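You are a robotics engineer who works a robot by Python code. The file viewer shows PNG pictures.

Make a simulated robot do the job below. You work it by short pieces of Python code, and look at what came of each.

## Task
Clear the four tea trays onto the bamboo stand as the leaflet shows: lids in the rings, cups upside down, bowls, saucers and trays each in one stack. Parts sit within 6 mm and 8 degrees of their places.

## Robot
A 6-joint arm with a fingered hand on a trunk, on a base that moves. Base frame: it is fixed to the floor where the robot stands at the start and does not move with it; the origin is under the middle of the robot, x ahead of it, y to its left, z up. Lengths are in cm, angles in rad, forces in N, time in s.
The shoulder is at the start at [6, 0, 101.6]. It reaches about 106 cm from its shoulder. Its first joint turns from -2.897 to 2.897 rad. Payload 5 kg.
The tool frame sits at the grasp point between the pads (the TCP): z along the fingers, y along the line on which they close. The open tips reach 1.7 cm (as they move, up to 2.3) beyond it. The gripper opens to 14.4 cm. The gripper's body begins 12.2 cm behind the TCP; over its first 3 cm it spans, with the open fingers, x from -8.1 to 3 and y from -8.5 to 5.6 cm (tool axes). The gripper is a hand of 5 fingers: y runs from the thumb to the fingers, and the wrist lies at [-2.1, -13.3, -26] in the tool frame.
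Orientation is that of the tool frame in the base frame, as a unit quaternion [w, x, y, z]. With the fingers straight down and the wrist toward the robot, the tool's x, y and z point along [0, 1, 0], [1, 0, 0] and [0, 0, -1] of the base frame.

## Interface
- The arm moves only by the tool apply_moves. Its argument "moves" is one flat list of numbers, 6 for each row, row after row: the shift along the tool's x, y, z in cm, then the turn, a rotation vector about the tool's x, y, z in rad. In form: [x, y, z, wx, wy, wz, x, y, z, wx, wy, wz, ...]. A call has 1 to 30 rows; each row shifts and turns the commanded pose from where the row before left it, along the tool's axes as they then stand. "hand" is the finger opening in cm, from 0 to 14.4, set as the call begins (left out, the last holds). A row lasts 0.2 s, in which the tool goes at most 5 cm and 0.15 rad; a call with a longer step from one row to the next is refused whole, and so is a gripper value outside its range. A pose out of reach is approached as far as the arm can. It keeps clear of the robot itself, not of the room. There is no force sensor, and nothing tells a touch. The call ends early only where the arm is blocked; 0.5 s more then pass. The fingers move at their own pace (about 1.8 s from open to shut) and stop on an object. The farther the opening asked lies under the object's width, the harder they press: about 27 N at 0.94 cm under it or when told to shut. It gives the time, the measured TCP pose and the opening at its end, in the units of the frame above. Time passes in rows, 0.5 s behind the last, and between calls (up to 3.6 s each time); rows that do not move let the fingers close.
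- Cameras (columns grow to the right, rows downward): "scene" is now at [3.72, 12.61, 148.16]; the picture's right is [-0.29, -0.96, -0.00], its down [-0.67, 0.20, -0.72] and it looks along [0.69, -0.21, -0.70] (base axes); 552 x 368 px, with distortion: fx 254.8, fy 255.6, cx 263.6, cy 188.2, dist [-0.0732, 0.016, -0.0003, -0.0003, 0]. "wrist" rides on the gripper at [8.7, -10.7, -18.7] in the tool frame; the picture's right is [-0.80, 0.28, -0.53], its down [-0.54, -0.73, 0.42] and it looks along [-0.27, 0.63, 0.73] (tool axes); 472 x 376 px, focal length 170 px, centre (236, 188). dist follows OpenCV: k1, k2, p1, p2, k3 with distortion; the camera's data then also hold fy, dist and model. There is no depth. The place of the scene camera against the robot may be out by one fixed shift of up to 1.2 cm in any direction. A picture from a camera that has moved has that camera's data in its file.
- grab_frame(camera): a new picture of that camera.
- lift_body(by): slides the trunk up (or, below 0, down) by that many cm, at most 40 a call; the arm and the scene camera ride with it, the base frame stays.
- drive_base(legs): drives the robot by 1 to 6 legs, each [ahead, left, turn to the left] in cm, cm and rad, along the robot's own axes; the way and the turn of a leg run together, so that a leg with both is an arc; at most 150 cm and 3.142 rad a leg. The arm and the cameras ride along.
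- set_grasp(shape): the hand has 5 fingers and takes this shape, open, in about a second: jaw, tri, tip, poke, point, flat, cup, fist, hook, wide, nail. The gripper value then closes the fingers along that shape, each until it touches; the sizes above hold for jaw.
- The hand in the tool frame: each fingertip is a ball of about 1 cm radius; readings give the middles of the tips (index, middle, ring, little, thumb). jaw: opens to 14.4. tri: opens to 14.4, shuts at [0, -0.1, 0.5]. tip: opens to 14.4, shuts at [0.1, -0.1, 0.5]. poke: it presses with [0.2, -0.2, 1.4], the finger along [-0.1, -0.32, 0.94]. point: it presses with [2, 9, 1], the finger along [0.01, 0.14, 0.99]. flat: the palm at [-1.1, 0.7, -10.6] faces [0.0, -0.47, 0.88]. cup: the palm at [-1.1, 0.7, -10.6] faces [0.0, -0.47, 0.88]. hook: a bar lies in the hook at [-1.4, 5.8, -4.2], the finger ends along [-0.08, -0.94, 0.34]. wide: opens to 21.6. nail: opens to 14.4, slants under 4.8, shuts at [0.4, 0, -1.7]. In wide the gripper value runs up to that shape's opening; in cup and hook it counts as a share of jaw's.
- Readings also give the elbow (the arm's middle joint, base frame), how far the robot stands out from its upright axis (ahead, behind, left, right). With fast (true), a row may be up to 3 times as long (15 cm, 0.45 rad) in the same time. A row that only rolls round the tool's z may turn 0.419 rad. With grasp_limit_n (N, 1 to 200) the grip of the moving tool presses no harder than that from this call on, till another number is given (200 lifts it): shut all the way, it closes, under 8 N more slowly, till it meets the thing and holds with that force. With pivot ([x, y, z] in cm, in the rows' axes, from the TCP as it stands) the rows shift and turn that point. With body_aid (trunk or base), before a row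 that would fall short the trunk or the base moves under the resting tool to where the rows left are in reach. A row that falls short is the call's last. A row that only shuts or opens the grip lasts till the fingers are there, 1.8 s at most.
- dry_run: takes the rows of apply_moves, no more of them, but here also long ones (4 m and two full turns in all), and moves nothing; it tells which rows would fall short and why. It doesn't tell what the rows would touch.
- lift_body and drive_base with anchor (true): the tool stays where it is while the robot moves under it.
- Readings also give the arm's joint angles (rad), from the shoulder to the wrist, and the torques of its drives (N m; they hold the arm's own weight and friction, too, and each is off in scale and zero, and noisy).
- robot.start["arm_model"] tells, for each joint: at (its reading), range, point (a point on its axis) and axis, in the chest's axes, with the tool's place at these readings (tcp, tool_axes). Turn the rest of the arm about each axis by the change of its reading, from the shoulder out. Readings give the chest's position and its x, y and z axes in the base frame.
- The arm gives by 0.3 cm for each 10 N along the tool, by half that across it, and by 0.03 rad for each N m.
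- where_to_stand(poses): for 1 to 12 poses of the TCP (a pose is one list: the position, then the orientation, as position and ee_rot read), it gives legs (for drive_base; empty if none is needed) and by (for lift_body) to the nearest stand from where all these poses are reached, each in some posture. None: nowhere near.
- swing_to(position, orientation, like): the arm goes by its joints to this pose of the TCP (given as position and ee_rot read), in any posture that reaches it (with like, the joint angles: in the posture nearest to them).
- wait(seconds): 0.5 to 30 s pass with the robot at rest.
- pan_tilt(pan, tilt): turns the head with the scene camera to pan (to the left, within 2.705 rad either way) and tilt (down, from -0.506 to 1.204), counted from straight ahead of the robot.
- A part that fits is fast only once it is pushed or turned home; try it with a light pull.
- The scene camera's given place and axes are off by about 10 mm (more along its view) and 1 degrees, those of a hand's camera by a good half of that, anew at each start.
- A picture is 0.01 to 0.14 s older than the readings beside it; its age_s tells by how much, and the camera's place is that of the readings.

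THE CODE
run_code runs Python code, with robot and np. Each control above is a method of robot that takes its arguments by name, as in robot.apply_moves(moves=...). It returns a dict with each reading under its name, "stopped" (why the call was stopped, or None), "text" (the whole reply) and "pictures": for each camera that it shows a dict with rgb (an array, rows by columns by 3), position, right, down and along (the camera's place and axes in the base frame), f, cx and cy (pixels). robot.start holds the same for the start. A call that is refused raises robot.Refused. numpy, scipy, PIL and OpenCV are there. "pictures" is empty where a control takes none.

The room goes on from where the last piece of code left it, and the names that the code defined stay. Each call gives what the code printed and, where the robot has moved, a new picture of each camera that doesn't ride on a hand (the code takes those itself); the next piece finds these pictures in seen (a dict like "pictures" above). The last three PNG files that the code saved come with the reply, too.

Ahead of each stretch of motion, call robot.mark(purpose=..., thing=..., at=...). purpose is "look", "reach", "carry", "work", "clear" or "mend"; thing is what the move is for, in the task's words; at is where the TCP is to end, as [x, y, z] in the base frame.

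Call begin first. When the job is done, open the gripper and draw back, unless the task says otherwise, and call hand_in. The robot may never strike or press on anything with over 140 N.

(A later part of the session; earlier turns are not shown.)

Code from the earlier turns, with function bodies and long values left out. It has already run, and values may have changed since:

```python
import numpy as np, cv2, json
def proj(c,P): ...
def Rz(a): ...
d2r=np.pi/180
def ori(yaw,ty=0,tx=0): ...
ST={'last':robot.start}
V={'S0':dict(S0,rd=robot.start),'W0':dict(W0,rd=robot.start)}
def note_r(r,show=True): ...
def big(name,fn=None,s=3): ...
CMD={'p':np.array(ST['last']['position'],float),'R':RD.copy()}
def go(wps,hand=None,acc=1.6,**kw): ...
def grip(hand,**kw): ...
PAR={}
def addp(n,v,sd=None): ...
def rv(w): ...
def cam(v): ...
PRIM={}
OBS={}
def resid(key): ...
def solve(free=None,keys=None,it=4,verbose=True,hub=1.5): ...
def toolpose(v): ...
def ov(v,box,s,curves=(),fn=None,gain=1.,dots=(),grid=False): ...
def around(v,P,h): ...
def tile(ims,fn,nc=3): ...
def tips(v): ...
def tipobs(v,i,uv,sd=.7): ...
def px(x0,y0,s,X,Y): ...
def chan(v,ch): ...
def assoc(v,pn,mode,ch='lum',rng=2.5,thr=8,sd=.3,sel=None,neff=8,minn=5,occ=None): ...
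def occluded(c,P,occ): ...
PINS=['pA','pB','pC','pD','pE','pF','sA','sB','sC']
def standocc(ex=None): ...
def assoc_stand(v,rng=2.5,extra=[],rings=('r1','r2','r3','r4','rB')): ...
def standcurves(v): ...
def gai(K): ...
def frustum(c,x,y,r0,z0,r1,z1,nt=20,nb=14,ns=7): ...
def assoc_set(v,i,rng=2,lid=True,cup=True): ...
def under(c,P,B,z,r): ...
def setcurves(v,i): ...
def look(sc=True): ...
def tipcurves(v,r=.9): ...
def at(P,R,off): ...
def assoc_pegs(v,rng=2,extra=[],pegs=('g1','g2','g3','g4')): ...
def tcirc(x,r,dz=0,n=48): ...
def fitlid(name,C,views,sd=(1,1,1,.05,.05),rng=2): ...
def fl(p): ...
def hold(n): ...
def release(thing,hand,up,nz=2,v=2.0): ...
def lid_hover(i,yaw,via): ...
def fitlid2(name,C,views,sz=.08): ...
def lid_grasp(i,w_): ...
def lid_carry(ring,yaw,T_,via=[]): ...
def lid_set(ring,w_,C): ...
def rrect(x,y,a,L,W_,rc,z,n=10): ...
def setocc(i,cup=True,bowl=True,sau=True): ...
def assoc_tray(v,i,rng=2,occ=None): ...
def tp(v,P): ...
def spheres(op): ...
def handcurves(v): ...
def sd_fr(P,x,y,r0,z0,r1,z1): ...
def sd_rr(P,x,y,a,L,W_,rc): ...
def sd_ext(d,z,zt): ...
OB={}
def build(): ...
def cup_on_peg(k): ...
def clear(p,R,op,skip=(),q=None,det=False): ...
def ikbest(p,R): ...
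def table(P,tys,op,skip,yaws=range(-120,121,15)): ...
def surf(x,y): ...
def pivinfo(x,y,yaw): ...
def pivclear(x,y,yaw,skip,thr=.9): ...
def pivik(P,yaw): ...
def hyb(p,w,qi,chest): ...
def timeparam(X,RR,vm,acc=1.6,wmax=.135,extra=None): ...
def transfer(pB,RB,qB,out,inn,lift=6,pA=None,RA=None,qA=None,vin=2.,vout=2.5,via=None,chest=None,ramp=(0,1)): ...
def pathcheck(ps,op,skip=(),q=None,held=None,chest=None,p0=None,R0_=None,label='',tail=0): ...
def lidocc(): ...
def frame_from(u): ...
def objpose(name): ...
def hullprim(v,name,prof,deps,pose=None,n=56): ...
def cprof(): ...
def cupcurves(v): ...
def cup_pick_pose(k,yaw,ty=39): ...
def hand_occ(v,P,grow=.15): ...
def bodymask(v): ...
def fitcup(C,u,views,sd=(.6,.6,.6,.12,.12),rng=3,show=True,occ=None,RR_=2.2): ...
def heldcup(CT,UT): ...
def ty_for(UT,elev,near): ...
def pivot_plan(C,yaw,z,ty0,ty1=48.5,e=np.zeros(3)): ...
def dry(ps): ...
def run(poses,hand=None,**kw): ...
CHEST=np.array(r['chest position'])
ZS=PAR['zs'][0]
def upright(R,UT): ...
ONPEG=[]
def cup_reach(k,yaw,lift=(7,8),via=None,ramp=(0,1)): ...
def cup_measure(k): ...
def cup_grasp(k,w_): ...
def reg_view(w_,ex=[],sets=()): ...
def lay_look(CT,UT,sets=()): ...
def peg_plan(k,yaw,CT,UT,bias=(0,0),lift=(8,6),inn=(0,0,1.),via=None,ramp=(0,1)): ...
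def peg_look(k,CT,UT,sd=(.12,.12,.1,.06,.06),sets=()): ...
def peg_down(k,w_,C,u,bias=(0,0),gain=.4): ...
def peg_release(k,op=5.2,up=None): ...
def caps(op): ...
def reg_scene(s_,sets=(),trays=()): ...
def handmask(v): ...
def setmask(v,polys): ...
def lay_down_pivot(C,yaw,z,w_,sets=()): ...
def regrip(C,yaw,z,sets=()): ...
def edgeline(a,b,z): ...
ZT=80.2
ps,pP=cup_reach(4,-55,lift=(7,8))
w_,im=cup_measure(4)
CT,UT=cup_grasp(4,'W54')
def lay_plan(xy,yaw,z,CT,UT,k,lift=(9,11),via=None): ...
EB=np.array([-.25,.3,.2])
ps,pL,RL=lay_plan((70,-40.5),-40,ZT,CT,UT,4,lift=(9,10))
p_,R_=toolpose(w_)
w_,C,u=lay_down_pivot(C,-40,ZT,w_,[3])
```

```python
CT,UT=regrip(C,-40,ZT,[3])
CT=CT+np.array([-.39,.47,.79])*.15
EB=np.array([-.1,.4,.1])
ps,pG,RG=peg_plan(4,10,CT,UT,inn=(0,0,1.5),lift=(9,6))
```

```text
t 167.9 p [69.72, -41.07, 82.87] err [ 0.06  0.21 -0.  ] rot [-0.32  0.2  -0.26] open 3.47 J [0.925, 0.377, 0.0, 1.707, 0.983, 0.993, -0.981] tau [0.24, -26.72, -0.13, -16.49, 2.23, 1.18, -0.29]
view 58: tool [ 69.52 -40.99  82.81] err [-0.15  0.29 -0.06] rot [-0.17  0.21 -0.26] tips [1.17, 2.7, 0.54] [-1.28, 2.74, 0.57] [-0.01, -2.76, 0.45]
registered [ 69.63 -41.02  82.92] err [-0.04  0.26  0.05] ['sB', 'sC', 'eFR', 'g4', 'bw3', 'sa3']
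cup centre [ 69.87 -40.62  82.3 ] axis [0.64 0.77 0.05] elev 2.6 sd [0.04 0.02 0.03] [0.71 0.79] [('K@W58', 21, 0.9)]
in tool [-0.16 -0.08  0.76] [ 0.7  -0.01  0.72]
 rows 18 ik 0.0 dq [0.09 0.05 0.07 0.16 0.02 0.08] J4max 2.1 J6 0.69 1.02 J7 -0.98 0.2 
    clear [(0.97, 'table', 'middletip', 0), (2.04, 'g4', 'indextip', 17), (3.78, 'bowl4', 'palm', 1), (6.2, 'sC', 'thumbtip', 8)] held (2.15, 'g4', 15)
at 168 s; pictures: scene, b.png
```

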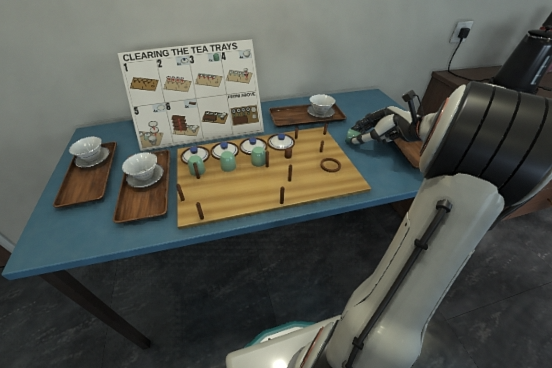

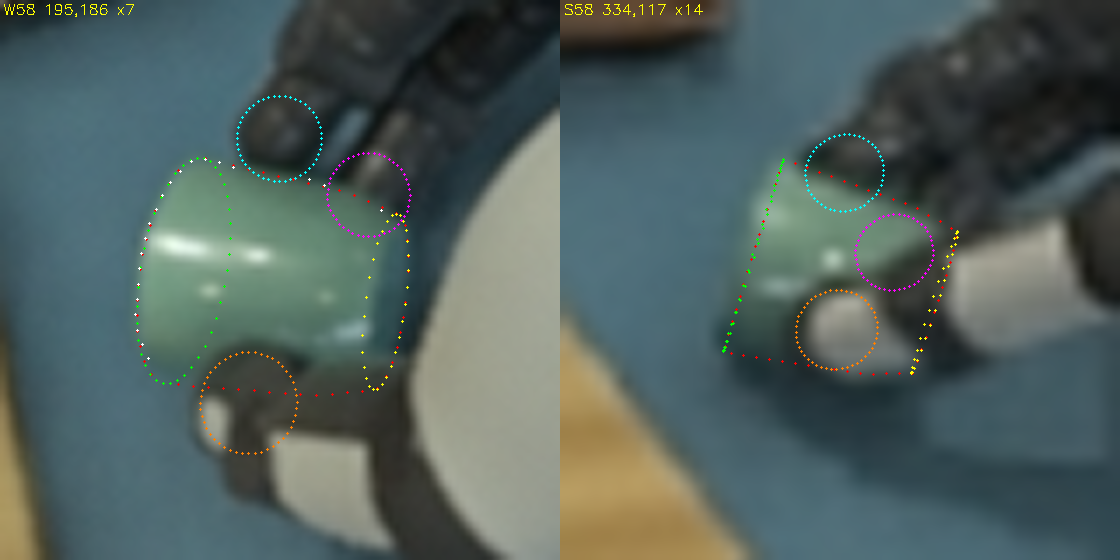

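```python
CT=CT+np.array([-.39,.47,.79])*.12
ps,pG,RG=peg_plan(4,10,CT,UT,inn=(0,0,1.5),lift=(9,6))
robot.mark(purpose='carry',thing='cup upside down onto its peg',at=fl(pG))
run(ps)
w_,C,u=peg_look(4,CT,UT,sd=(.12,.12,.1,.04,.04))
```

```text
rows 18 ik 0.0 dq [0.09 0.05 0.07 0.16 0.02 0.08] J4max 2.1 J6 0.7 1.02 J7 -0.98 0.2 
    clear [(0.97, 'table', 'middletip', 0), (2.05, 'g4', 'indextip', 17), (3.78, 'bowl4', 'palm', 1), (6.22, 'sC', 'thumbtip', 8)] held (2.15, 'g4', 15)
t 172.3 p [67.55, -15.55, 87.48] err [-0.17  0.42  0.14] rot [-0.19  0.05 -0.08] open 3.57 J [-0.089, -0.138, 0.0, 2.101, -1.255, 0.716, 0.199] tau [0.27, -16.02, 0.1, -18.19, -1.53, -1.02, 0.02]
view 59: tool [ 67.47 -15.58  87.46] err [-0.25  0.39  0.12] rot [-0.05  0.17 -0.05] tips [1.21, 2.59, 0.53] [-1.19, 2.78, 0.45] [-0.03, -2.74, 0.41]
registered [ 67.5  -15.57  87.44] err [-0.22  0.4   0.1 ] ['sC', 'g4']
pred [ 67.7  -16.42  86.92] [-0. -0. -1.]
cup centre [ 67.79 -16.4   86.95] axis [ 0.03 -0.06 -1.  ] elev -86.3 sd [0.07 0.08 0.05] [1.55 1.35] [('K@W59', 18, 1.49)]
in tool [-0.28  0.15  0.96] [0.65 0.02 0.76] mouth - peg [ 0.05 -0.1   3.33]
at 172 s; pictures: scene, a.png
```

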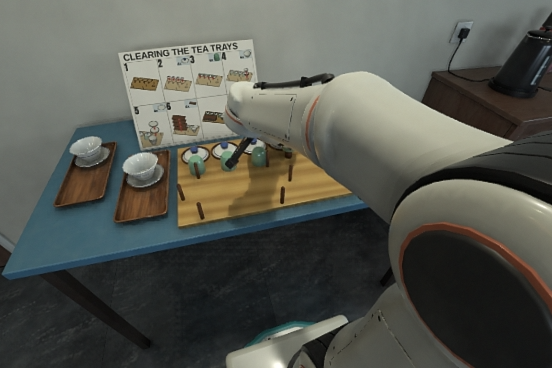

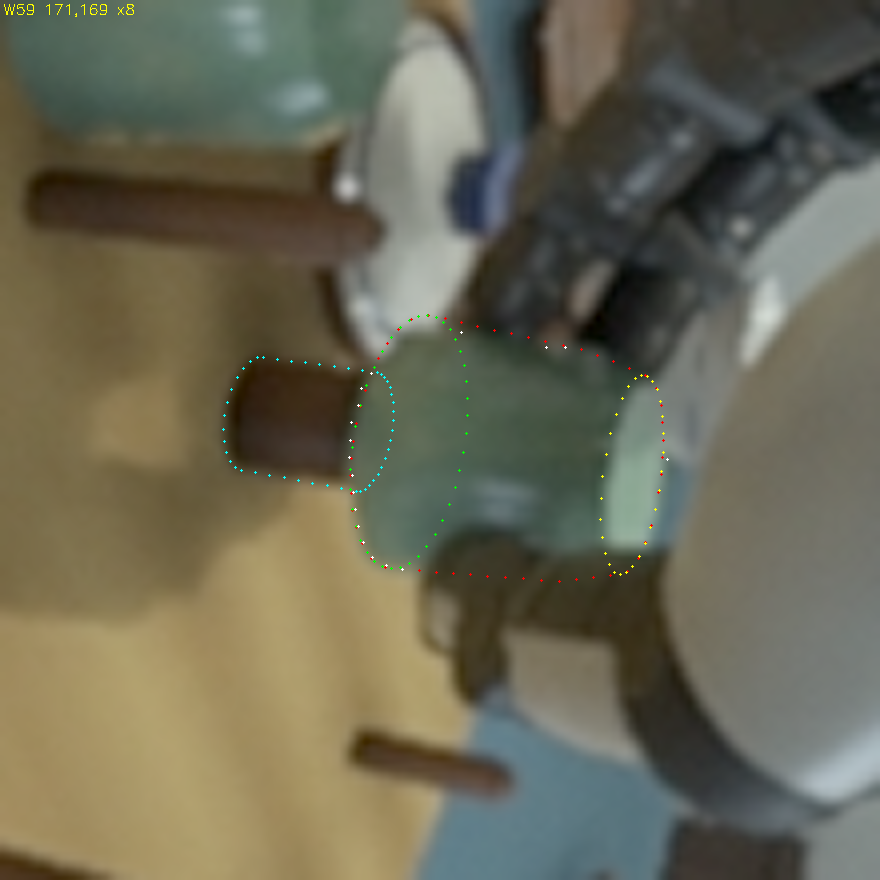

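```python
w_,C,u=peg_down(4,w_,C,u,bias=(.05,0),gain=.3)
m=(C+u*2.2)-[*PAR['g4'],ZS]; assert np.linalg.norm(m[:2])<.35 and m[2]<.35
im1=peg_release(4,4.9,up=[0,.5,4.0]); tile([im1],'b.png')
```

```text
rows 5 ik 0.0 dq [0.01 0.01 0.01 0.02 0.02 0.03] J4max 2.14 J6 0.66 0.72 J7 0.2 0.31 
    clear [(0.59, 'stand', 'indextip', 4), (0.86, 'lid4', 'indextip', 4), (3.23, 'pcup3', 'index', 0)] held 
t 173.7 p [67.74, -15.49, 84.22] err [-0.06  0.5   0.19] rot [-0.04  0.14 -0.14] open 3.58 J [-0.08, -0.098, 0.0, 2.135, -1.304, 0.667, 0.302] tau [-0.66, -15.6, 0.06, -15.9, -1.08, -0.77, 0.2]
view 60: tool [ 67.57 -15.7   84.17] err [-0.23  0.29  0.14] rot [-0.03  0.17 -0.13] tips [1.21, 2.59, 0.53] [-1.19, 2.78, 0.45] [-0.14, -2.81, 0.46]
registered [ 67.71 -15.63  84.17] err [-0.09  0.36  0.14] ['sC']
cup centre [ 67.91 -16.44  83.87] axis [ 0.07 -0.06 -1.  ] elev -84.8 sd [0.07 0.08 0.04] [1.94 1.37] [('K@W60', 18, 1.21)]
mouth - peg [ 0.23 -0.16  0.25]
 rows 5 ik 0.0 dq [0.01 0.01 0.02 0.04 0.02 0.06] J4max 2.14 J6 0.65 0.72 J7 0.14 0.31 
    clear [(0.11, 'lid4', 'indextip', 0), (0.31, 'pcup4', 'thumbtip', 1)] held 
t 176.6 p [67.82, -15.21, 88.19] err [0.02 0.28 0.16] rot [ 0.03  0.22 -0.17] open 4.88 J [-0.087, -0.134, 0.0, 2.068, -1.189, 0.731, 0.129] tau [0.63, -15.72, -0.01, -18.0, -1.54, -1.17, 0.12]
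view 61: tool [ 67.68 -15.25  88.22] err [-0.12  0.24  0.19] rot [ 0.01  0.28 -0.15] tips [1.29, 3.56, 0.59] [-1.21, 3.46, 0.65] [0.05, -3.55, 0.4]
registered [ 67.74 -15.23  88.22] err [-0.06  0.27  0.19] ['sC']
cup centre [ 68.11 -16.77  83.62] axis [ 0.  0. -1.] elev -89.8 sd [0.03 0.04 0.02] [0.28 0.28] [('K@W61', 44, 1.33)]
off peg centre [ 0.28 -0.35]
at 177 s; pictures: scene, a.png, b.png
```

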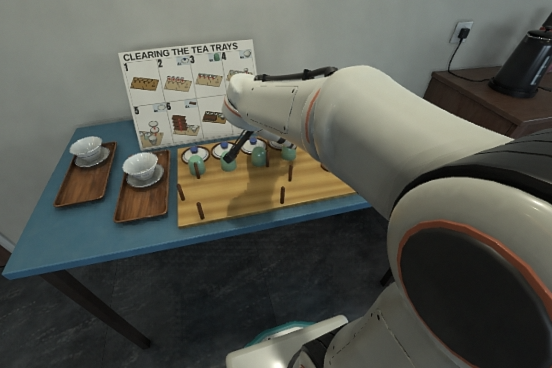

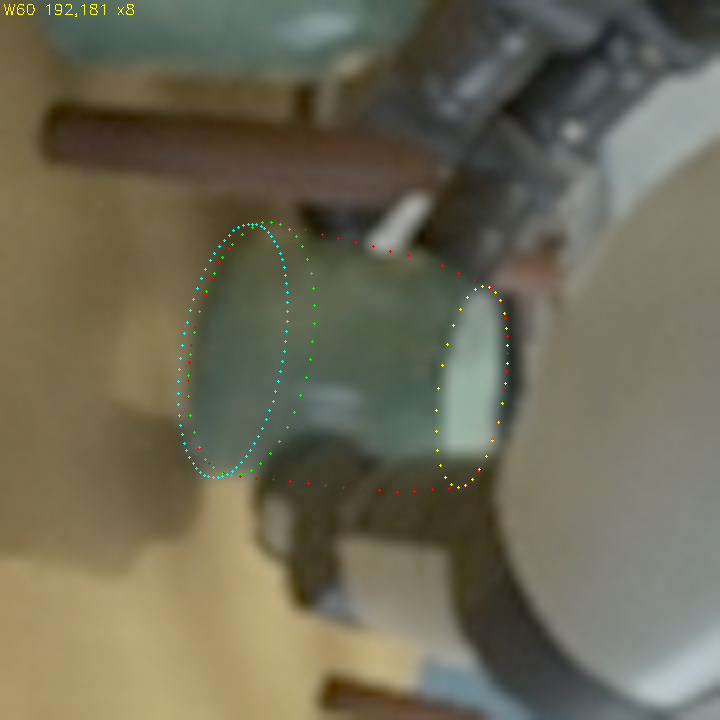

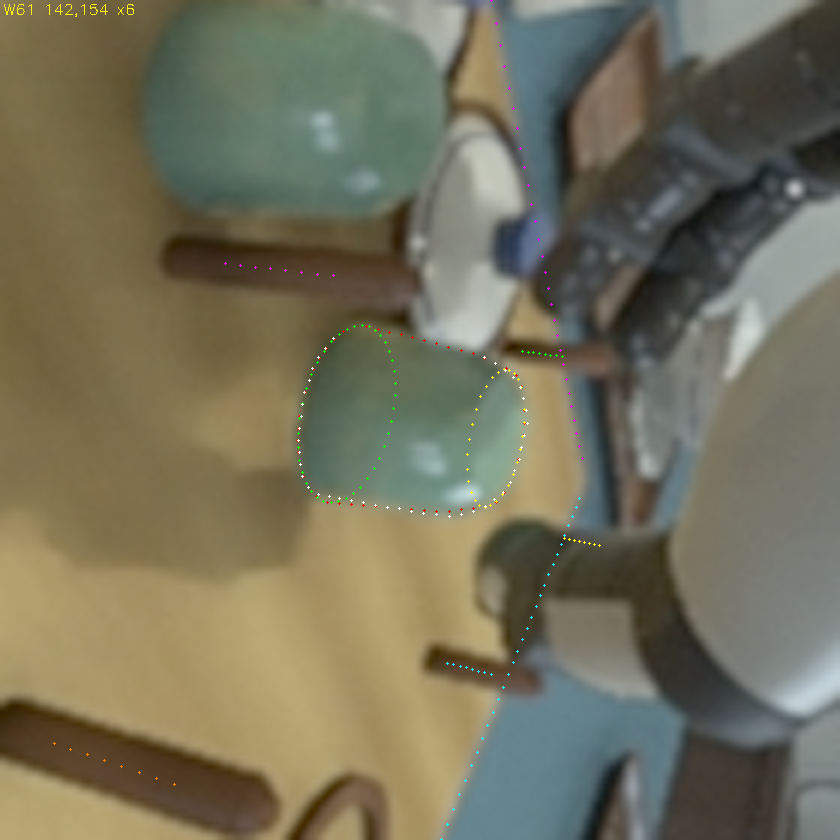

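```python
def sideview(v,B,s=60,zr=(79.5,88),rr=6.5,gain=1.3):
    c=cam(v); d=np.array(B)-c['position'][:2]; D=np.linalg.norm(d); d/=D; n=np.array([d[1],-d[0]])
    r,z=np.meshgrid(np.arange(-rr,rr,1/s),np.arange(zr[1],zr[0],-1/s))
    P=np.c_[B[0]+r.ravel()*n[0],B[1]+r.ravel()*n[1],z.ravel()]; uv=proj(c,P).astype(np.float32)
    im=cv2.remap(c['rgb'],uv[:,0].reshape(r.shape),uv[:,1].reshape(r.shape),cv2.INTER_CUBIC); im=np.ascontiguousarray((255*(im/255.)**(1/gain)).astype(np.uint8))
    for zz in np.arange(np.ceil(zr[0]),zr[1]):
        y=int((zr[1]-zz)*s); cv2.putText(im,f'{zz:.0f}',(2,y),0,.45,(255,255,0),1)
        for x in np.arange(-np.floor(rr),rr): cv2.circle(im,(int((x+rr)*s),y),2,(255,0,0) if x else (0,255,0),-1)
    print(v,'D',round(D,1),'cam z',c['position'][2].round(1)); return im
tile([sideview('W47',PAR['B3']),sideview('W56',PAR['B3']),sideview('W28',PAR['B2']),sideview('W39',PAR['B2'])],'a.png',2)
```

```text
W47 D 25.2 cam z 91.2
W56 D 25.4 cam z 90.0
W28 D 33.2 cam z 93.5
W39 D 32.4 cam z 92.2
at 177 s; pictures: a.png
```

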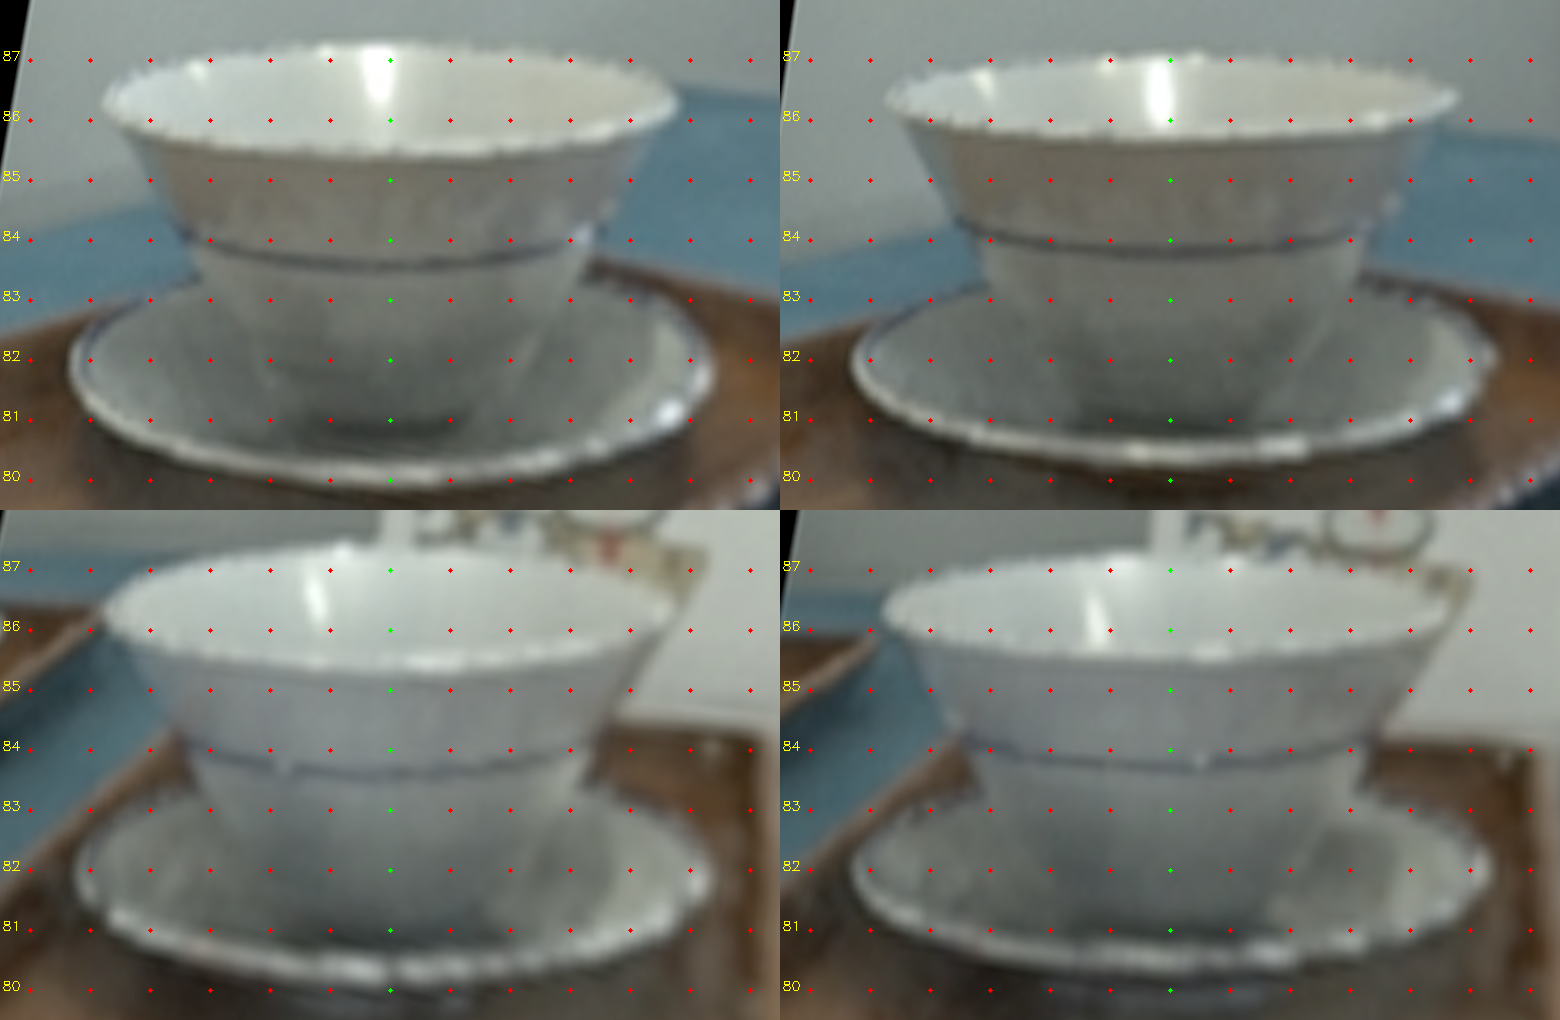

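```python
ZT=80.12; ZF=80.65
SC=np.mean([PAR[n] for n in('sA','sB','sC')],0); print('saucer centre',SC,[np.linalg.norm(PAR[n]-SC).round(2) for n in('sA','sB','sC')])
TCN=np.mean([PAR[n] for n in('pA','pB','pC','pD','pE','pF')],0); d=(PAR['pA']+PAR['pC']-PAR['pF']-PAR['pD'])/2+(PAR['pB']-PAR['pE'])*1.4; YS=np.degrees(np.arctan2(-d[0],d[1]))
print('tray centre',TCN,'yaw',YS,[(n,(Rz(-YS*d2r)[:2,:2]@(PAR[n]-TCN))) for n in('pA','pB','pC','pD','pE','pF','g1','g2','g3','g4')])
def trayg(i,yaw): R=ori(yaw); return np.array([*PAR[f'T{i}'][:2],81.7])-R[:,0]*3.5,R
TY={i:np.degrees(PAR[f'T{i}'][2]) for i in(1,2,3,4)}
def targets(ch):
    sh=np.array(ch[:2])+[6,0]; rad=lambda P:np.degrees(np.arctan2(P[1]-sh[1],P[0]-sh[0]))
    T={f'b{i}':([*PAR[f'B{i}'],90],ori(rad(PAR[f'B{i}'])+5)) for i in(1,3,4)}
    T.update({'s1':([*PAR['B1'],86],ori(33)),'s3':([*PAR['B3'],86],ori(-55)),'s4':([*PAR['B4'],86],ori(-45))})
    for i,y in((1,TY[1]+90),(3,TY[3]+90),(4,TY[4]-90)):
        p,R=trayg(i,y); T[f't{i}']=(p+[0,0,3],R)
    R=ori(YS); p=np.array([*TCN,83])-R[:,0]*3.5; T['TS']=(p,R); T['TSh']=(p+[0,0,7],R); T['BS']=([*PAR['rB'],94],ori(rad(PAR['rB'])))
    return T
res_=[]; keep=CHEST.copy()
for x in(8,10,12,14):
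    for y in(-4,0,4,8):
        for z in(88,92,96):
            CHEST=np.array([x,y,z],float); Q={k:ikbest(np.array(p,float),R) for k,(p,R) in targets(CHEST).items()}
            bad=[k for k,q in Q.items() if q is None]
            if bad: continue
            A=np.array(list(Q.values())); res_.append((x,y,z,A[:,1].min().round(2),A[:,3].min().round(2),A[:,3].max().round(2),A[:,5].min().round(2)))
CHEST=keep
for r_ in res_: print([float(v) for v in r_])
```

```text
saucer centre [ 72.96 -27.4 ] [np.float64(5.93), np.float64(5.92), np.float64(5.95)]
tray centre [58.51  1.41] yaw -3.2219069936577815 [('pA', array([-7.38,  9.98])), ('pB', array([ 0.05, 14.42])), ('pC', array([ 7.3 , 10.06])), ('pD', array([  7.37, -10.02])), ('pE', array([  0.01, -14.44])), ('pF', array([ -7.35, -10.  ])), ('g1', array([10.24, 10.31])), ('g2', array([10.27,  1.12])), ('g3', array([10.28, -8.07])), ('g4', array([ 10.3 , -17.28]))]
[10.0, 0.0, 96.0, -0.38, 0.32, 2.5, 0.31]
[10.0, 4.0, 92.0, -0.4, 0.47, 2.43, 0.47]
[10.0, 4.0, 96.0, -0.36, 0.61, 2.48, 0.34]
[10.0, 8.0, 96.0, -0.32, 0.36, 2.45, 0.39]
[12.0, -4.0, 96.0, -0.46, 0.38, 2.56, 0.33]
[12.0, 0.0, 88.0, -0.51, 0.19, 2.43, 0.61]
[12.0, 0.0, 92.0, -0.49, 0.54, 2.5, 0.47]
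[12.0, 0.0, 96.0, -0.45, 0.66, 2.56, 0.32]
[12.0, 4.0, 88.0, -0.48, 0.59, 2.41, 0.63]
[12.0, 4.0, 92.0, -0.46, 0.72, 2.48, 0.49]
[12.0, 4.0, 96.0, -0.42, 0.81, 2.53, 0.36]
[12.0, 8.0, 92.0, -0.42, 0.39, 2.45, 0.53]
[12.0, 8.0, 96.0, -0.38, 0.6, 2.5, 0.41]
[14.0, -4.0, 88.0, -0.58, 0.28, 2.48, 0.64]
[14.0, -4.0, 92.0, -0.56, 0.55, 2.55, 0.5]
[14.0, 0.0, 88.0, -0.57, 0.63, 2.48, 0.64]
[14.0, 0.0, 92.0, -0.55, 0.75, 2.55, 0.5]
[14.0, 4.0, 88.0, -0.55, 0.77, 2.46, 0.66]
[14.0, 4.0, 92.0, -0.52, 0.88, 2.53, 0.52]
[14.0, 8.0, 88.0, -0.5, 0.3, 2.43, 0.69]
[14.0, 8.0, 92.0, -0.48, 0.6, 2.49, 0.56]
[14.0, 8.0, 96.0, -0.44, 0.73, 2.55, 0.44]
at 177 s; pictures: none, as the robot has not moved
```

```python
robot.mark(purpose='reach',thing='bowl of the near left tray',at=[71.4,25.4,86.5])
c0=np.array(ST['last']['chest position']); h0=np.array(ST['last']['chest axes'])
r=note_r(robot.lift_body(by=9)); 
r=note_r(robot.drive_base(legs=[[3.4,9.5,0]])); CHEST=np.array(r['chest position']); print(r['chest axes'],r['robot x, y, heading'])
w_,s_=look(); p_,R_=toolpose(w_)
# resync the commanded pose: it rode with the chest
h1=np.array(r['chest axes']); dpsi=h1[1][0]-h0[1][0]; print('dpsi',dpsi, 'moved',CHEST-c0)
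pn=(p_+np.array(r['position']))/2
CMD['p']=pn-[0,0.05,0.1]; CMD['R']=R_.copy()
big(s_,'a.png')
```

```text
t 178.3 p [67.85, -15.06, 97.19] q [0.28, 0.598, 0.712, -0.238] open 4.88 J [-0.086, -0.133, 0.0, 2.066, -1.187, 0.731, 0.127] chest [7.16, -4.9, 93.0] stopped None
t 179.7 p [71.17, -6.06, 97.28] q [0.28, 0.599, 0.711, -0.24] open 4.88 J [-0.086, -0.134, 0.0, 2.066, -1.187, 0.733, 0.126] chest [10.68, 4.39, 93.08] stopped None
[[1.0, 0.0002, -0.0006], [-0.0002, 1.0, -0.0005], [0.0006, 0.0005, 1.0]] [10.59, 4.34, 0.001]
view 62: tool [71.04 -6.03 97.24] err [3.24 9.47 9.21] rot [-0.04  0.27 -0.26] tips [1.29, 3.56, 0.59] [-1.21, 3.46, 0.65] [0.05, -3.55, 0.4]
dpsi 0.0025 moved [3.45 9.42 8.96]
at 180 s; pictures: scene, a.png
```

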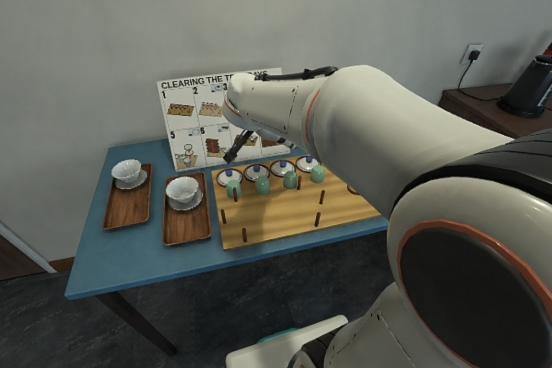

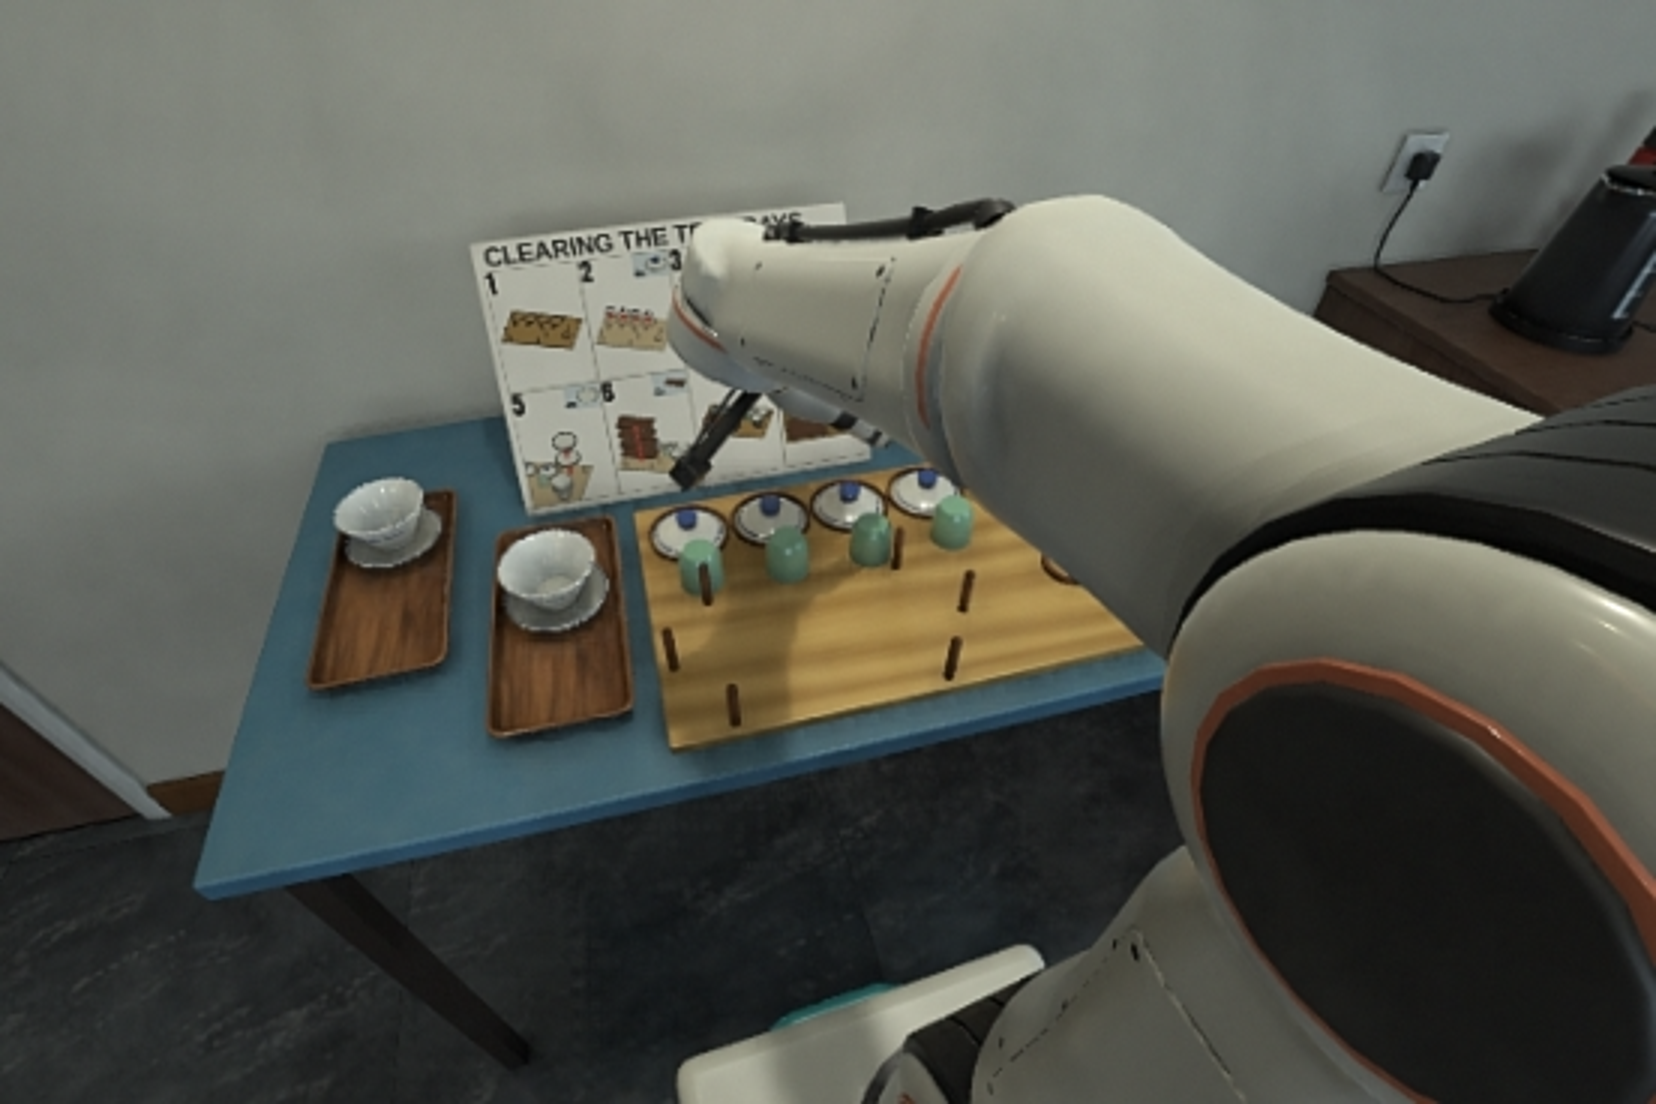

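```python
setmask('S62',[[(222,72),(380,60),(552,130),(552,368),(290,368),(392,222),(322,168),(296,152),(250,140),(236,165),(220,160),(222,110)]])
setmask('S54',[[(432,135),(470,105),(552,95),(552,368),(250,368),(400,260),(462,190),(465,160)]])
setmask('S57',[[(345,125),(410,85),(552,75),(552,368),(290,368),(370,260),(425,180),(400,155),(350,150)]])
sv=ONPEG[:]
reg_scene('S62',(1,2),(1,2)); reg_view('W62')
ONPEG[:]=[1,2,3]; reg_scene('S54',(1,2,3),(1,2,3)); reg_scene('S57',(1,2,3),(1,2,3)); ONPEG[:]=sv
addp('CQ',[1.65,4.4,2.08,3.3,2.27,0.0],[.2,.15,.2,.4,.15,.001])
def qprof(): x=PAR['CQ']; return [(x[0],x[1]),(x[2],x[3]),(x[4],x[5]+.1)]
PV={1:['S45','S54','S57','S62','W44','W62'],2:['S45','S54','S57','S62','W36','W37','W44','W53','W62'],3:['S54','S57','S62','W53','W61','W62'],4:['S62','W61','W62']}
for k in PV: addp(f'Q{k}',PAR[f'g{k}'])
def fitpegcups(PV,free,rng=1.8):
    for it in range(3):
        keys=[]
        for k in PV:
            for v in PV[k]:
                pn=hullprim(v,f'Q{k}',qprof,[f'Q{k}','CQ'],pose=lambda k=k:(np.array([*PAR[f'Q{k}'],ZS]),np.eye(3)))
                oc=[(*PAR[n],.7,ZS,ZS+5.6) for n in PINS]+[(*PAR[f'g{j}'],2.9,ZS,ZS+4.6) for j in(1,2,3,4) if j!=k]
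                if assoc(v,pn,'down','cup',3 if it==0 else rng,thr=4,neff=16,occ=oc)>=5: keys.append((v,pn))
        SD=solve(free=free,keys=keys,it=2,verbose=False)
    for k in PV: print(k,'off',PAR[f'Q{k}']-PAR[f'g{k}'],round(float(np.linalg.norm(PAR[f'Q{k}']-PAR[f'g{k}'])),2),SD[f'Q{k}'],[(kk[0],len(OBS[kk]['idx']),round(float(np.sqrt(np.mean(resid(kk)**2))),1)) for kk in keys if kk[1][1]==str(k)])
    print(PAR['CQ'])
    for kk in keys: del OBS[kk]
fitpegcups(PV,['CQ','Q1','Q2','Q3','Q4'])
def qcurves(v): return [PRIM[hullprim(v,f'Q{k}',qprof,[],pose=lambda k=k:(np.array([*PAR[f'Q{k}'],ZS]),np.eye(3)))][1](0) for k in(1,2,3,4)]
ov('W62',(0,0,300,376),4,qcurves('W62')+standcurves('W62'),'a.png',gain=1.3); ov('S62',(205,150,335,210),11,qcurves('S62')+standcurves('S62'),'b.png');
```

```text
S62 [-0.    0.04  0.  ] ['pA', 'pB', 'pE', 'pF', 'eBR', 'eBL', 'eFL', 'bw1', 'sa1', 'bw2', 'sa2', 'tr1', 'tr2']
registered [71.13 -6.09 97.16] err [ 0.02 -0.    0.01] ['rB', 'pD', 'pE', 'sA', 'sC', 'eBL']
S54 [-0.04 -0.01 -0.01] ['rB', 'pA', 'pE', 'pF', 'sA', 'sC', 'eFR', 'eBR', 'eBL', 'eFL', 'g4', 'bw1', 'sa1', 'bw2', 'sa2', 'bw3', 'sa3', 'tr1', 'tr2', 'tr3']
S57 [-0.05 -0.   -0.02] ['rB', 'pA', 'pE', 'pF', 'sA', 'sC', 'eFR', 'eBR', 'eBL', 'eFL', 'g4', 'bw1', 'sa1', 'bw2', 'sa2', 'bw3', 'sa3', 'tr1', 'tr2', 'tr3']
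1 off [ 0.19 -0.28] 0.34 [0.02 0.01] [('S45', 52, 0.6), ('S54', 52, 0.7), ('S57', 52, 0.6), ('S62', 51, 0.8), ('W44', 45, 1.2), ('W62', 50, 1.3)]
2 off [-0.25 -0.05] 0.25 [0.01 0.01] [('S45', 56, 0.9), ('S54', 56, 0.8), ('S57', 56, 0.8), ('S62', 56, 0.9), ('W36', 45, 1.5), ('W37', 34, 0.9), ('W44', 49, 1.1), ('W53', 54, 2.2), ('W62', 56, 1.0)]
3 off [-0.29  0.1 ] 0.3 [0.01 0.01] [('S54', 44, 0.9), ('S57', 44, 0.8), ('S62', 55, 1.0), ('W53', 46, 1.1), ('W61', 47, 1.3), ('W62', 56, 0.9)]
4 off [ 0.12 -0.13] 0.18 [0.02 0.03] [('S62', 42, 1.4), ('W61', 40, 0.8), ('W62', 47, 0.9)]
[ 1.63  4.44  2.06  3.49  2.24 -0.  ]
at 180 s; pictures: a.png, b.png
```

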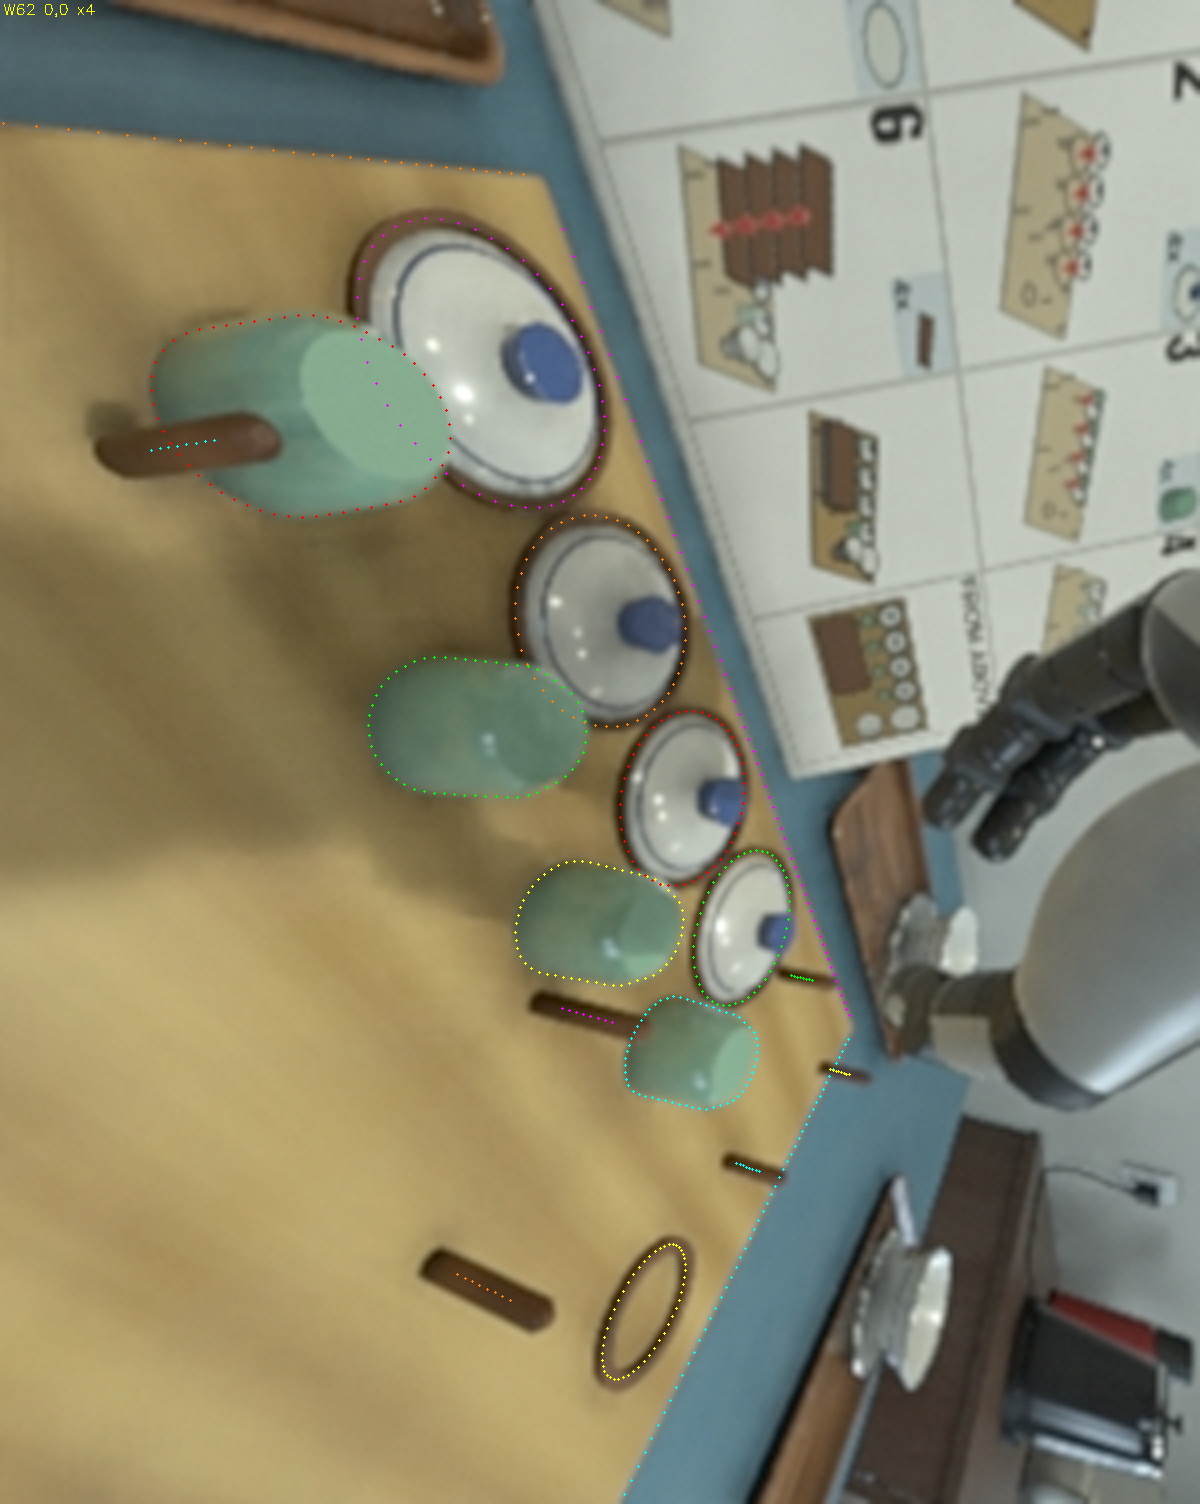

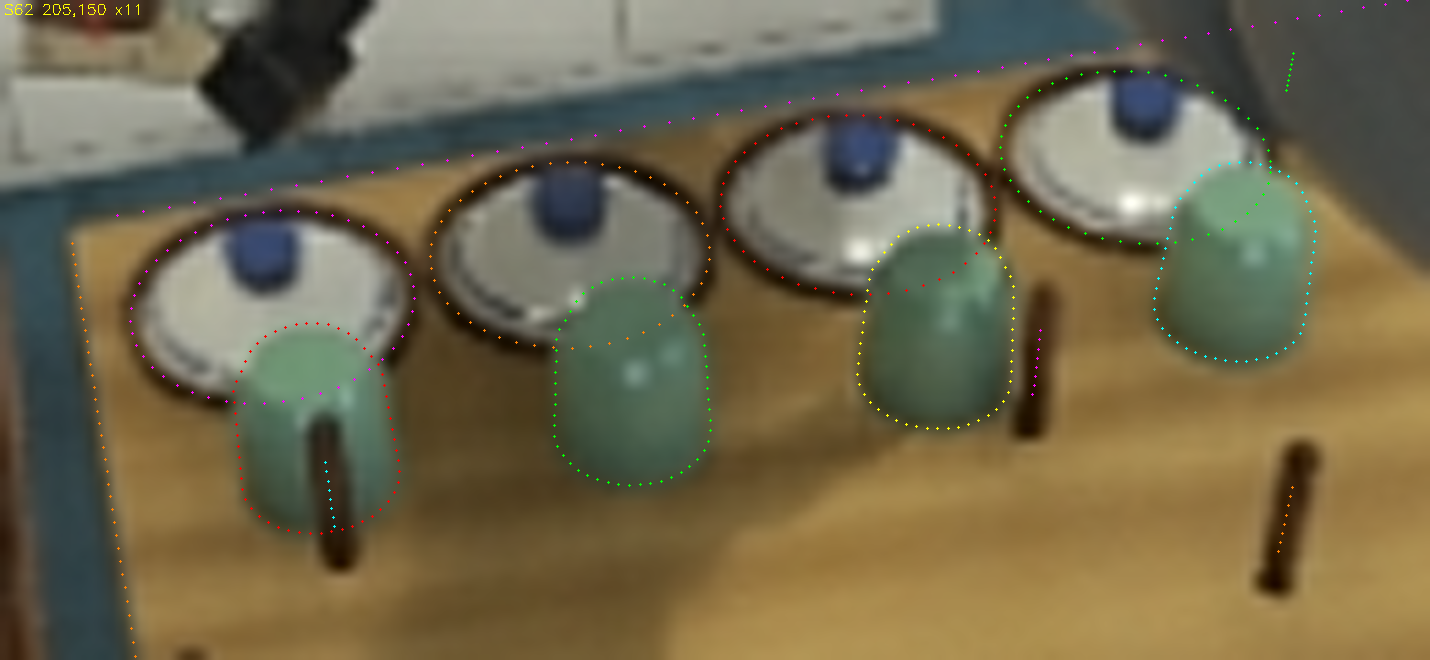

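```python
def rebuild():
    build()
    for k in(1,2,3,4):
        OB.pop(f'cup{k}'); OB.pop(f'g{k}'); OB[f'pcup{k}']=lambda P,k=k:np.minimum(sd_fr(P,*PAR[f'Q{k}'],2.28,ZS,2.1,ZS+3.5),sd_fr(P,*PAR[f'Q{k}'],2.1,ZS+3.5,1.65,ZS+4.45))
        OB[f'bowl{k}']=lambda P,k=k:sd_fr(P,*PAR[f'B{k}'],2.2,81.8,4.75,86.45)
        OB[f'sau{k}']=lambda P,k=k:sd_fr(P,*PAR[f'B{k}'],2.5,80.8,5.28,82.1)
    for n in PINS: OB[n]=lambda P,n=n:sd_fr(P,*PAR[n],.42,ZS,.42,ZS+(5.5 if n[0]=='p' else 3.8))
rebuild()
SH=lambda:CHEST[:2]+[6,0]
def radial(P): d=np.array(P[:2])-SH(); return np.degrees(np.arctan2(d[1],d[0]))
BG=np.array([0,.05,.47]); ZRIM=86.42
def bowl_pose(k,dy=5):
    R=ori(radial(PAR[f'B{k}'])+dy,0,-1); return at([*PAR[f'B{k}'],ZRIM-.45],R,BG),R
def reach(p,R,op,out=(0,0,.5),inn=(0,0,1.5),lift=(5,6),skip=(),held=None,**kw):
    q=ikbest(p,R); ps=transfer(p,R,q,out,inn,lift=lift,**kw); pathcheck(ps,op,skip=skip,held=held); return ps
EB=np.array([0,.05,.05])
pB,RB=bowl_pose(2); print(pB,clear(pB,RB,10.8,det=True))
ps=reach(pB+[0,0,3.3]-EB,RB,10.8,out=(0,0,0),lift=(1,4))
robot.mark(purpose='reach',thing='bowl of the near left tray',at=fl(pB))
run(ps,hand=10.8)
def bowl_measure(k):
    w_,s_=look()
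    for it in range(2):
        assoc_set(w_,k,2.5,lid=False,cup=False); assoc_tray(w_,k,2.5,occ=setocc(k,cup=False)); solve(free=['v'+w_],it=2,verbose=False)
    p_,R_=toolpose(w_); print('tool err',p_-CMD['p'],[(kk[1],len(OBS[kk]['idx']),round(float(np.sqrt(np.mean(resid(kk)**2))),1)) for kk in OBS if kk[0]==w_])
    ov(w_,around(w_,[*PAR[f'B{k}'],85],80),5,setcurves(w_,k)[2:4]+[PRIM[f'tr{k}'][1](0)]+tipcurves(w_),'a.png',gain=1.3)
    return w_
w_=bowl_measure(2)
```

```text
[71.56 25.5  86.44] [(0.8, 'bowl2', 'thumbtip'), (2.99, 'sau2', 'thumbtip'), (3.72, 'tray2', 'indextip')]
 rows 11 ik 0.0 dq [0.03 0.05 0.03 0.15 0.02 0.07] J4max 2.07 J6 0.6 0.73 J7 -0.46 0.13 
    clear [(2.25, 'bowl2', 'thumbtip', 10), (6.73, 'pC', 'thumbtip', 6), (9.1, 'pD', 'thumbtip', 0), (9.4, 'pcup2', 'thumbtip', 4)] held 
t 182.3 p [71.61, 25.29, 89.8] err [ 0.05 -0.16  0.11] rot [-0.    0.08  0.2 ] open 10.97 J [-0.288, 0.063, 0.0, 1.911, 0.054, 0.606, -0.468] tau [0.64, -21.18, 0.05, -17.65, 0.56, -1.85, -0.1]
view 63: tool [71.53 25.18 89.62] err [-0.03 -0.27 -0.07] rot [-0.05  0.16  0.14] tips [1.32, 6.42, 0.58] [-1.14, 6.36, 0.63] [0.02, -6.6, 0.36]
tool err [-0.06 -0.2  -0.03] [('bw2', 19, 1.2), ('sa2', 18, 0.8), ('tr2', 51, 1.0)]
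at 182 s; pictures: scene, a.png
```

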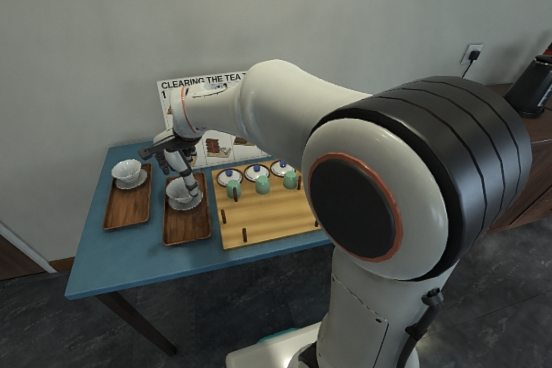

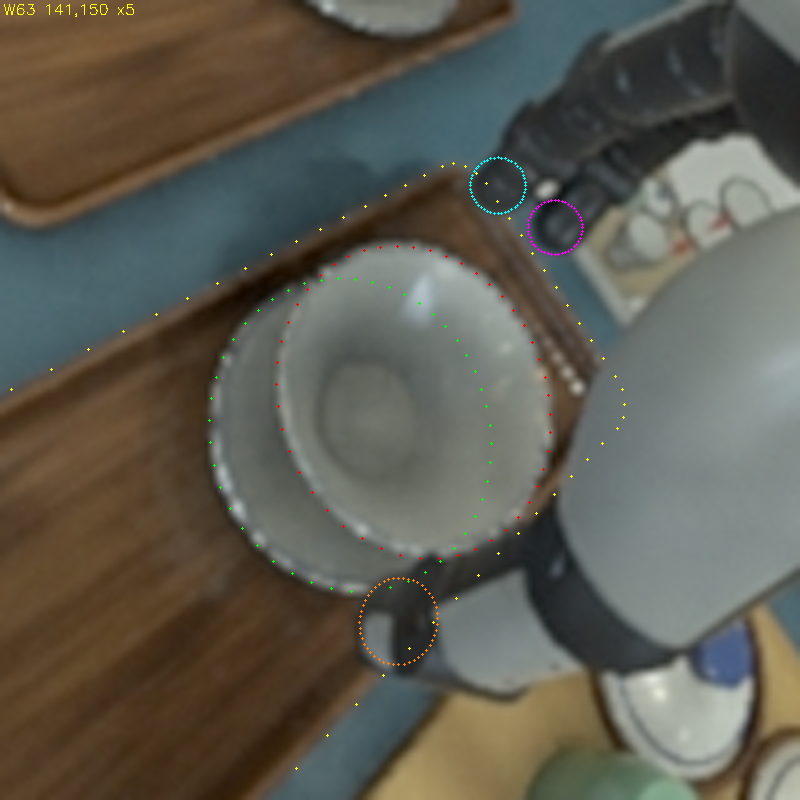

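```python
def fitrim(C,r,views,sd=(.4,.4,.05,.005,.005),ch='B',thr=8,occ=None,rng=2.5,ridge=.13,show=True,sel2=None,tilt0=(0,0)):
    addp('Z',[*C,*tilt0],sd)
    PRIM['Ze']=(['Z'],lambda c:tcirc(PAR['Z'],r,0,72),'loop'); PRIM['Zr']=(['Z'],lambda c:tcirc(PAR['Z'],r-(ridge or 0),0.03,72),'loop')
    for it in range(3):
        keys=[]
        for v in views:
            if v[0]=='W': V[v]['mask']=bodymask(v)
            sel=lambda c,P:~hand_occ(v,P,.25)&(True if sel2 is None else sel2(c,P))
            if assoc(v,'Ze','down',ch,rng if it==0 else 1.5,thr=thr,neff=24,occ=occ,sel=sel)>=5: keys.append((v,'Ze'))
            if ridge and v[0]=='W' and assoc(v,'Zr','bright','lum',rng if it==0 else 1.5,thr=8,neff=16,occ=occ,sel=sel)>=5: keys.append((v,'Zr'))
            V[v].pop('mask',None)
        SD=solve(free=['Z'],keys=keys,it=2,verbose=False)
    if show: print('rim',PAR['Z'][:3],'tilt',PAR['Z'][3:]/d2r,'sd',SD['Z'][:3],SD['Z'][3:]/d2r,[(k,len(OBS[k]['idx']),round(float(np.sqrt(np.mean(resid(k)**2))),1)) for k in keys])
    ST['dots']={v:np.concatenate([OBS[k]['m'] for k in keys if k[0]==v]+[np.zeros((0,2))]) for v in views}
    for k in [k for k in OBS if k[1][0]=='Z']: del OBS[k]
    return PAR['Z'][:3].copy(),rv(np.array([*PAR['Z'][3:],0]))[:,2]
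RBW=4.76
def bowl_grasp(k,w_):
    C,_=fitrim([*PAR[f'B{k}'],ZRIM],RBW,[w_]); p_,R_=toolpose(w_)
    d=at(C-[0,0,.5],R_,BG)-p_-[0,0,.08]
    go([(CMD['p']+d*[1,1,.5],None,1,1.4),(CMD['p']+d,None,0,1.)])
    r=grip(7.0,grasp_limit_n=8); assert 8.3<r['opening']<10
    w2,s2=look()
    for it in range(2):
        assoc(w2,f'sa{k}','down','B',2,thr=8,occ=[(*C[:2],5.2,86.3,86.5)]); assoc_tray(w2,k,2,occ=setocc(k,cup=False)); solve(free=['v'+w2],it=2,verbose=False)
    C,n=fitrim(C,RBW,[w2],sd=(.3,.3,.06,.02,.02)); p_,R_=toolpose(w2); CT,NT=R_.T@(C-p_),R_.T@n; print('in tool',CT,NT)
    tile([ov(w2,around(w2,C,60),6,[PRIM['Ze'][1](0)]+tipcurves(w2),gain=1.3,dots=ST['dots'][w2]),ov(s2,around(s2,C,30),12,[PRIM['Ze'][1](0)]+tipcurves(s2),gain=1.2)],'a.png')
    return CT,NT
CT,NT=bowl_grasp(2,w_)
```

```text
rim [71.73 25.56 86.41] tilt [0.05 0.17] sd [0.03 0.02 0.04] [0.26 0.24] [(('W63', 'Ze'), 55, 0.8), (('W63', 'Zr'), 22, 3.1)]
t 183.6 p [71.81, 25.73, 86.54] err [ 0.07 -0.01  0.21] rot [-0.04  0.24 -0.06] open 10.97 J [-0.295, 0.105, 0.0, 1.946, 0.101, 0.515, -0.466] tau [-0.32, -21.52, -0.08, -17.2, 0.45, -1.84, -0.02]
t 185.1 p [71.78, 25.75, 86.49] err [0.04 0.01 0.16] rot [-0.04  0.24 -0.06] open 8.34 J [-0.295, 0.105, 0.0, 1.948, 0.101, 0.513, -0.466] tau [0.29, -21.81, 0.0, -17.9, 0.53, -1.83, -0.07]
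view 64: tool [71.79 25.72 86.36] err [ 0.05 -0.02  0.03] rot [0.03 0.06 0.07] tips [1.41, 4.99, 0.57] [-1.22, 4.95, 0.54] [-0.03, -5.44, 0.51]
rim [71.81 25.7  86.42] tilt [-0.48 -0.63] sd [0.05 0.02 0.06] [0.73 0.5 ] [(('W64', 'Ze'), 31, 0.5), (('W64', 'Zr'), 14, 2.3)]
in tool [-0.03  0.07 -0.03] [ 0.01  0.01 -1.  ]
at 185 s; pictures: scene, a.png
```

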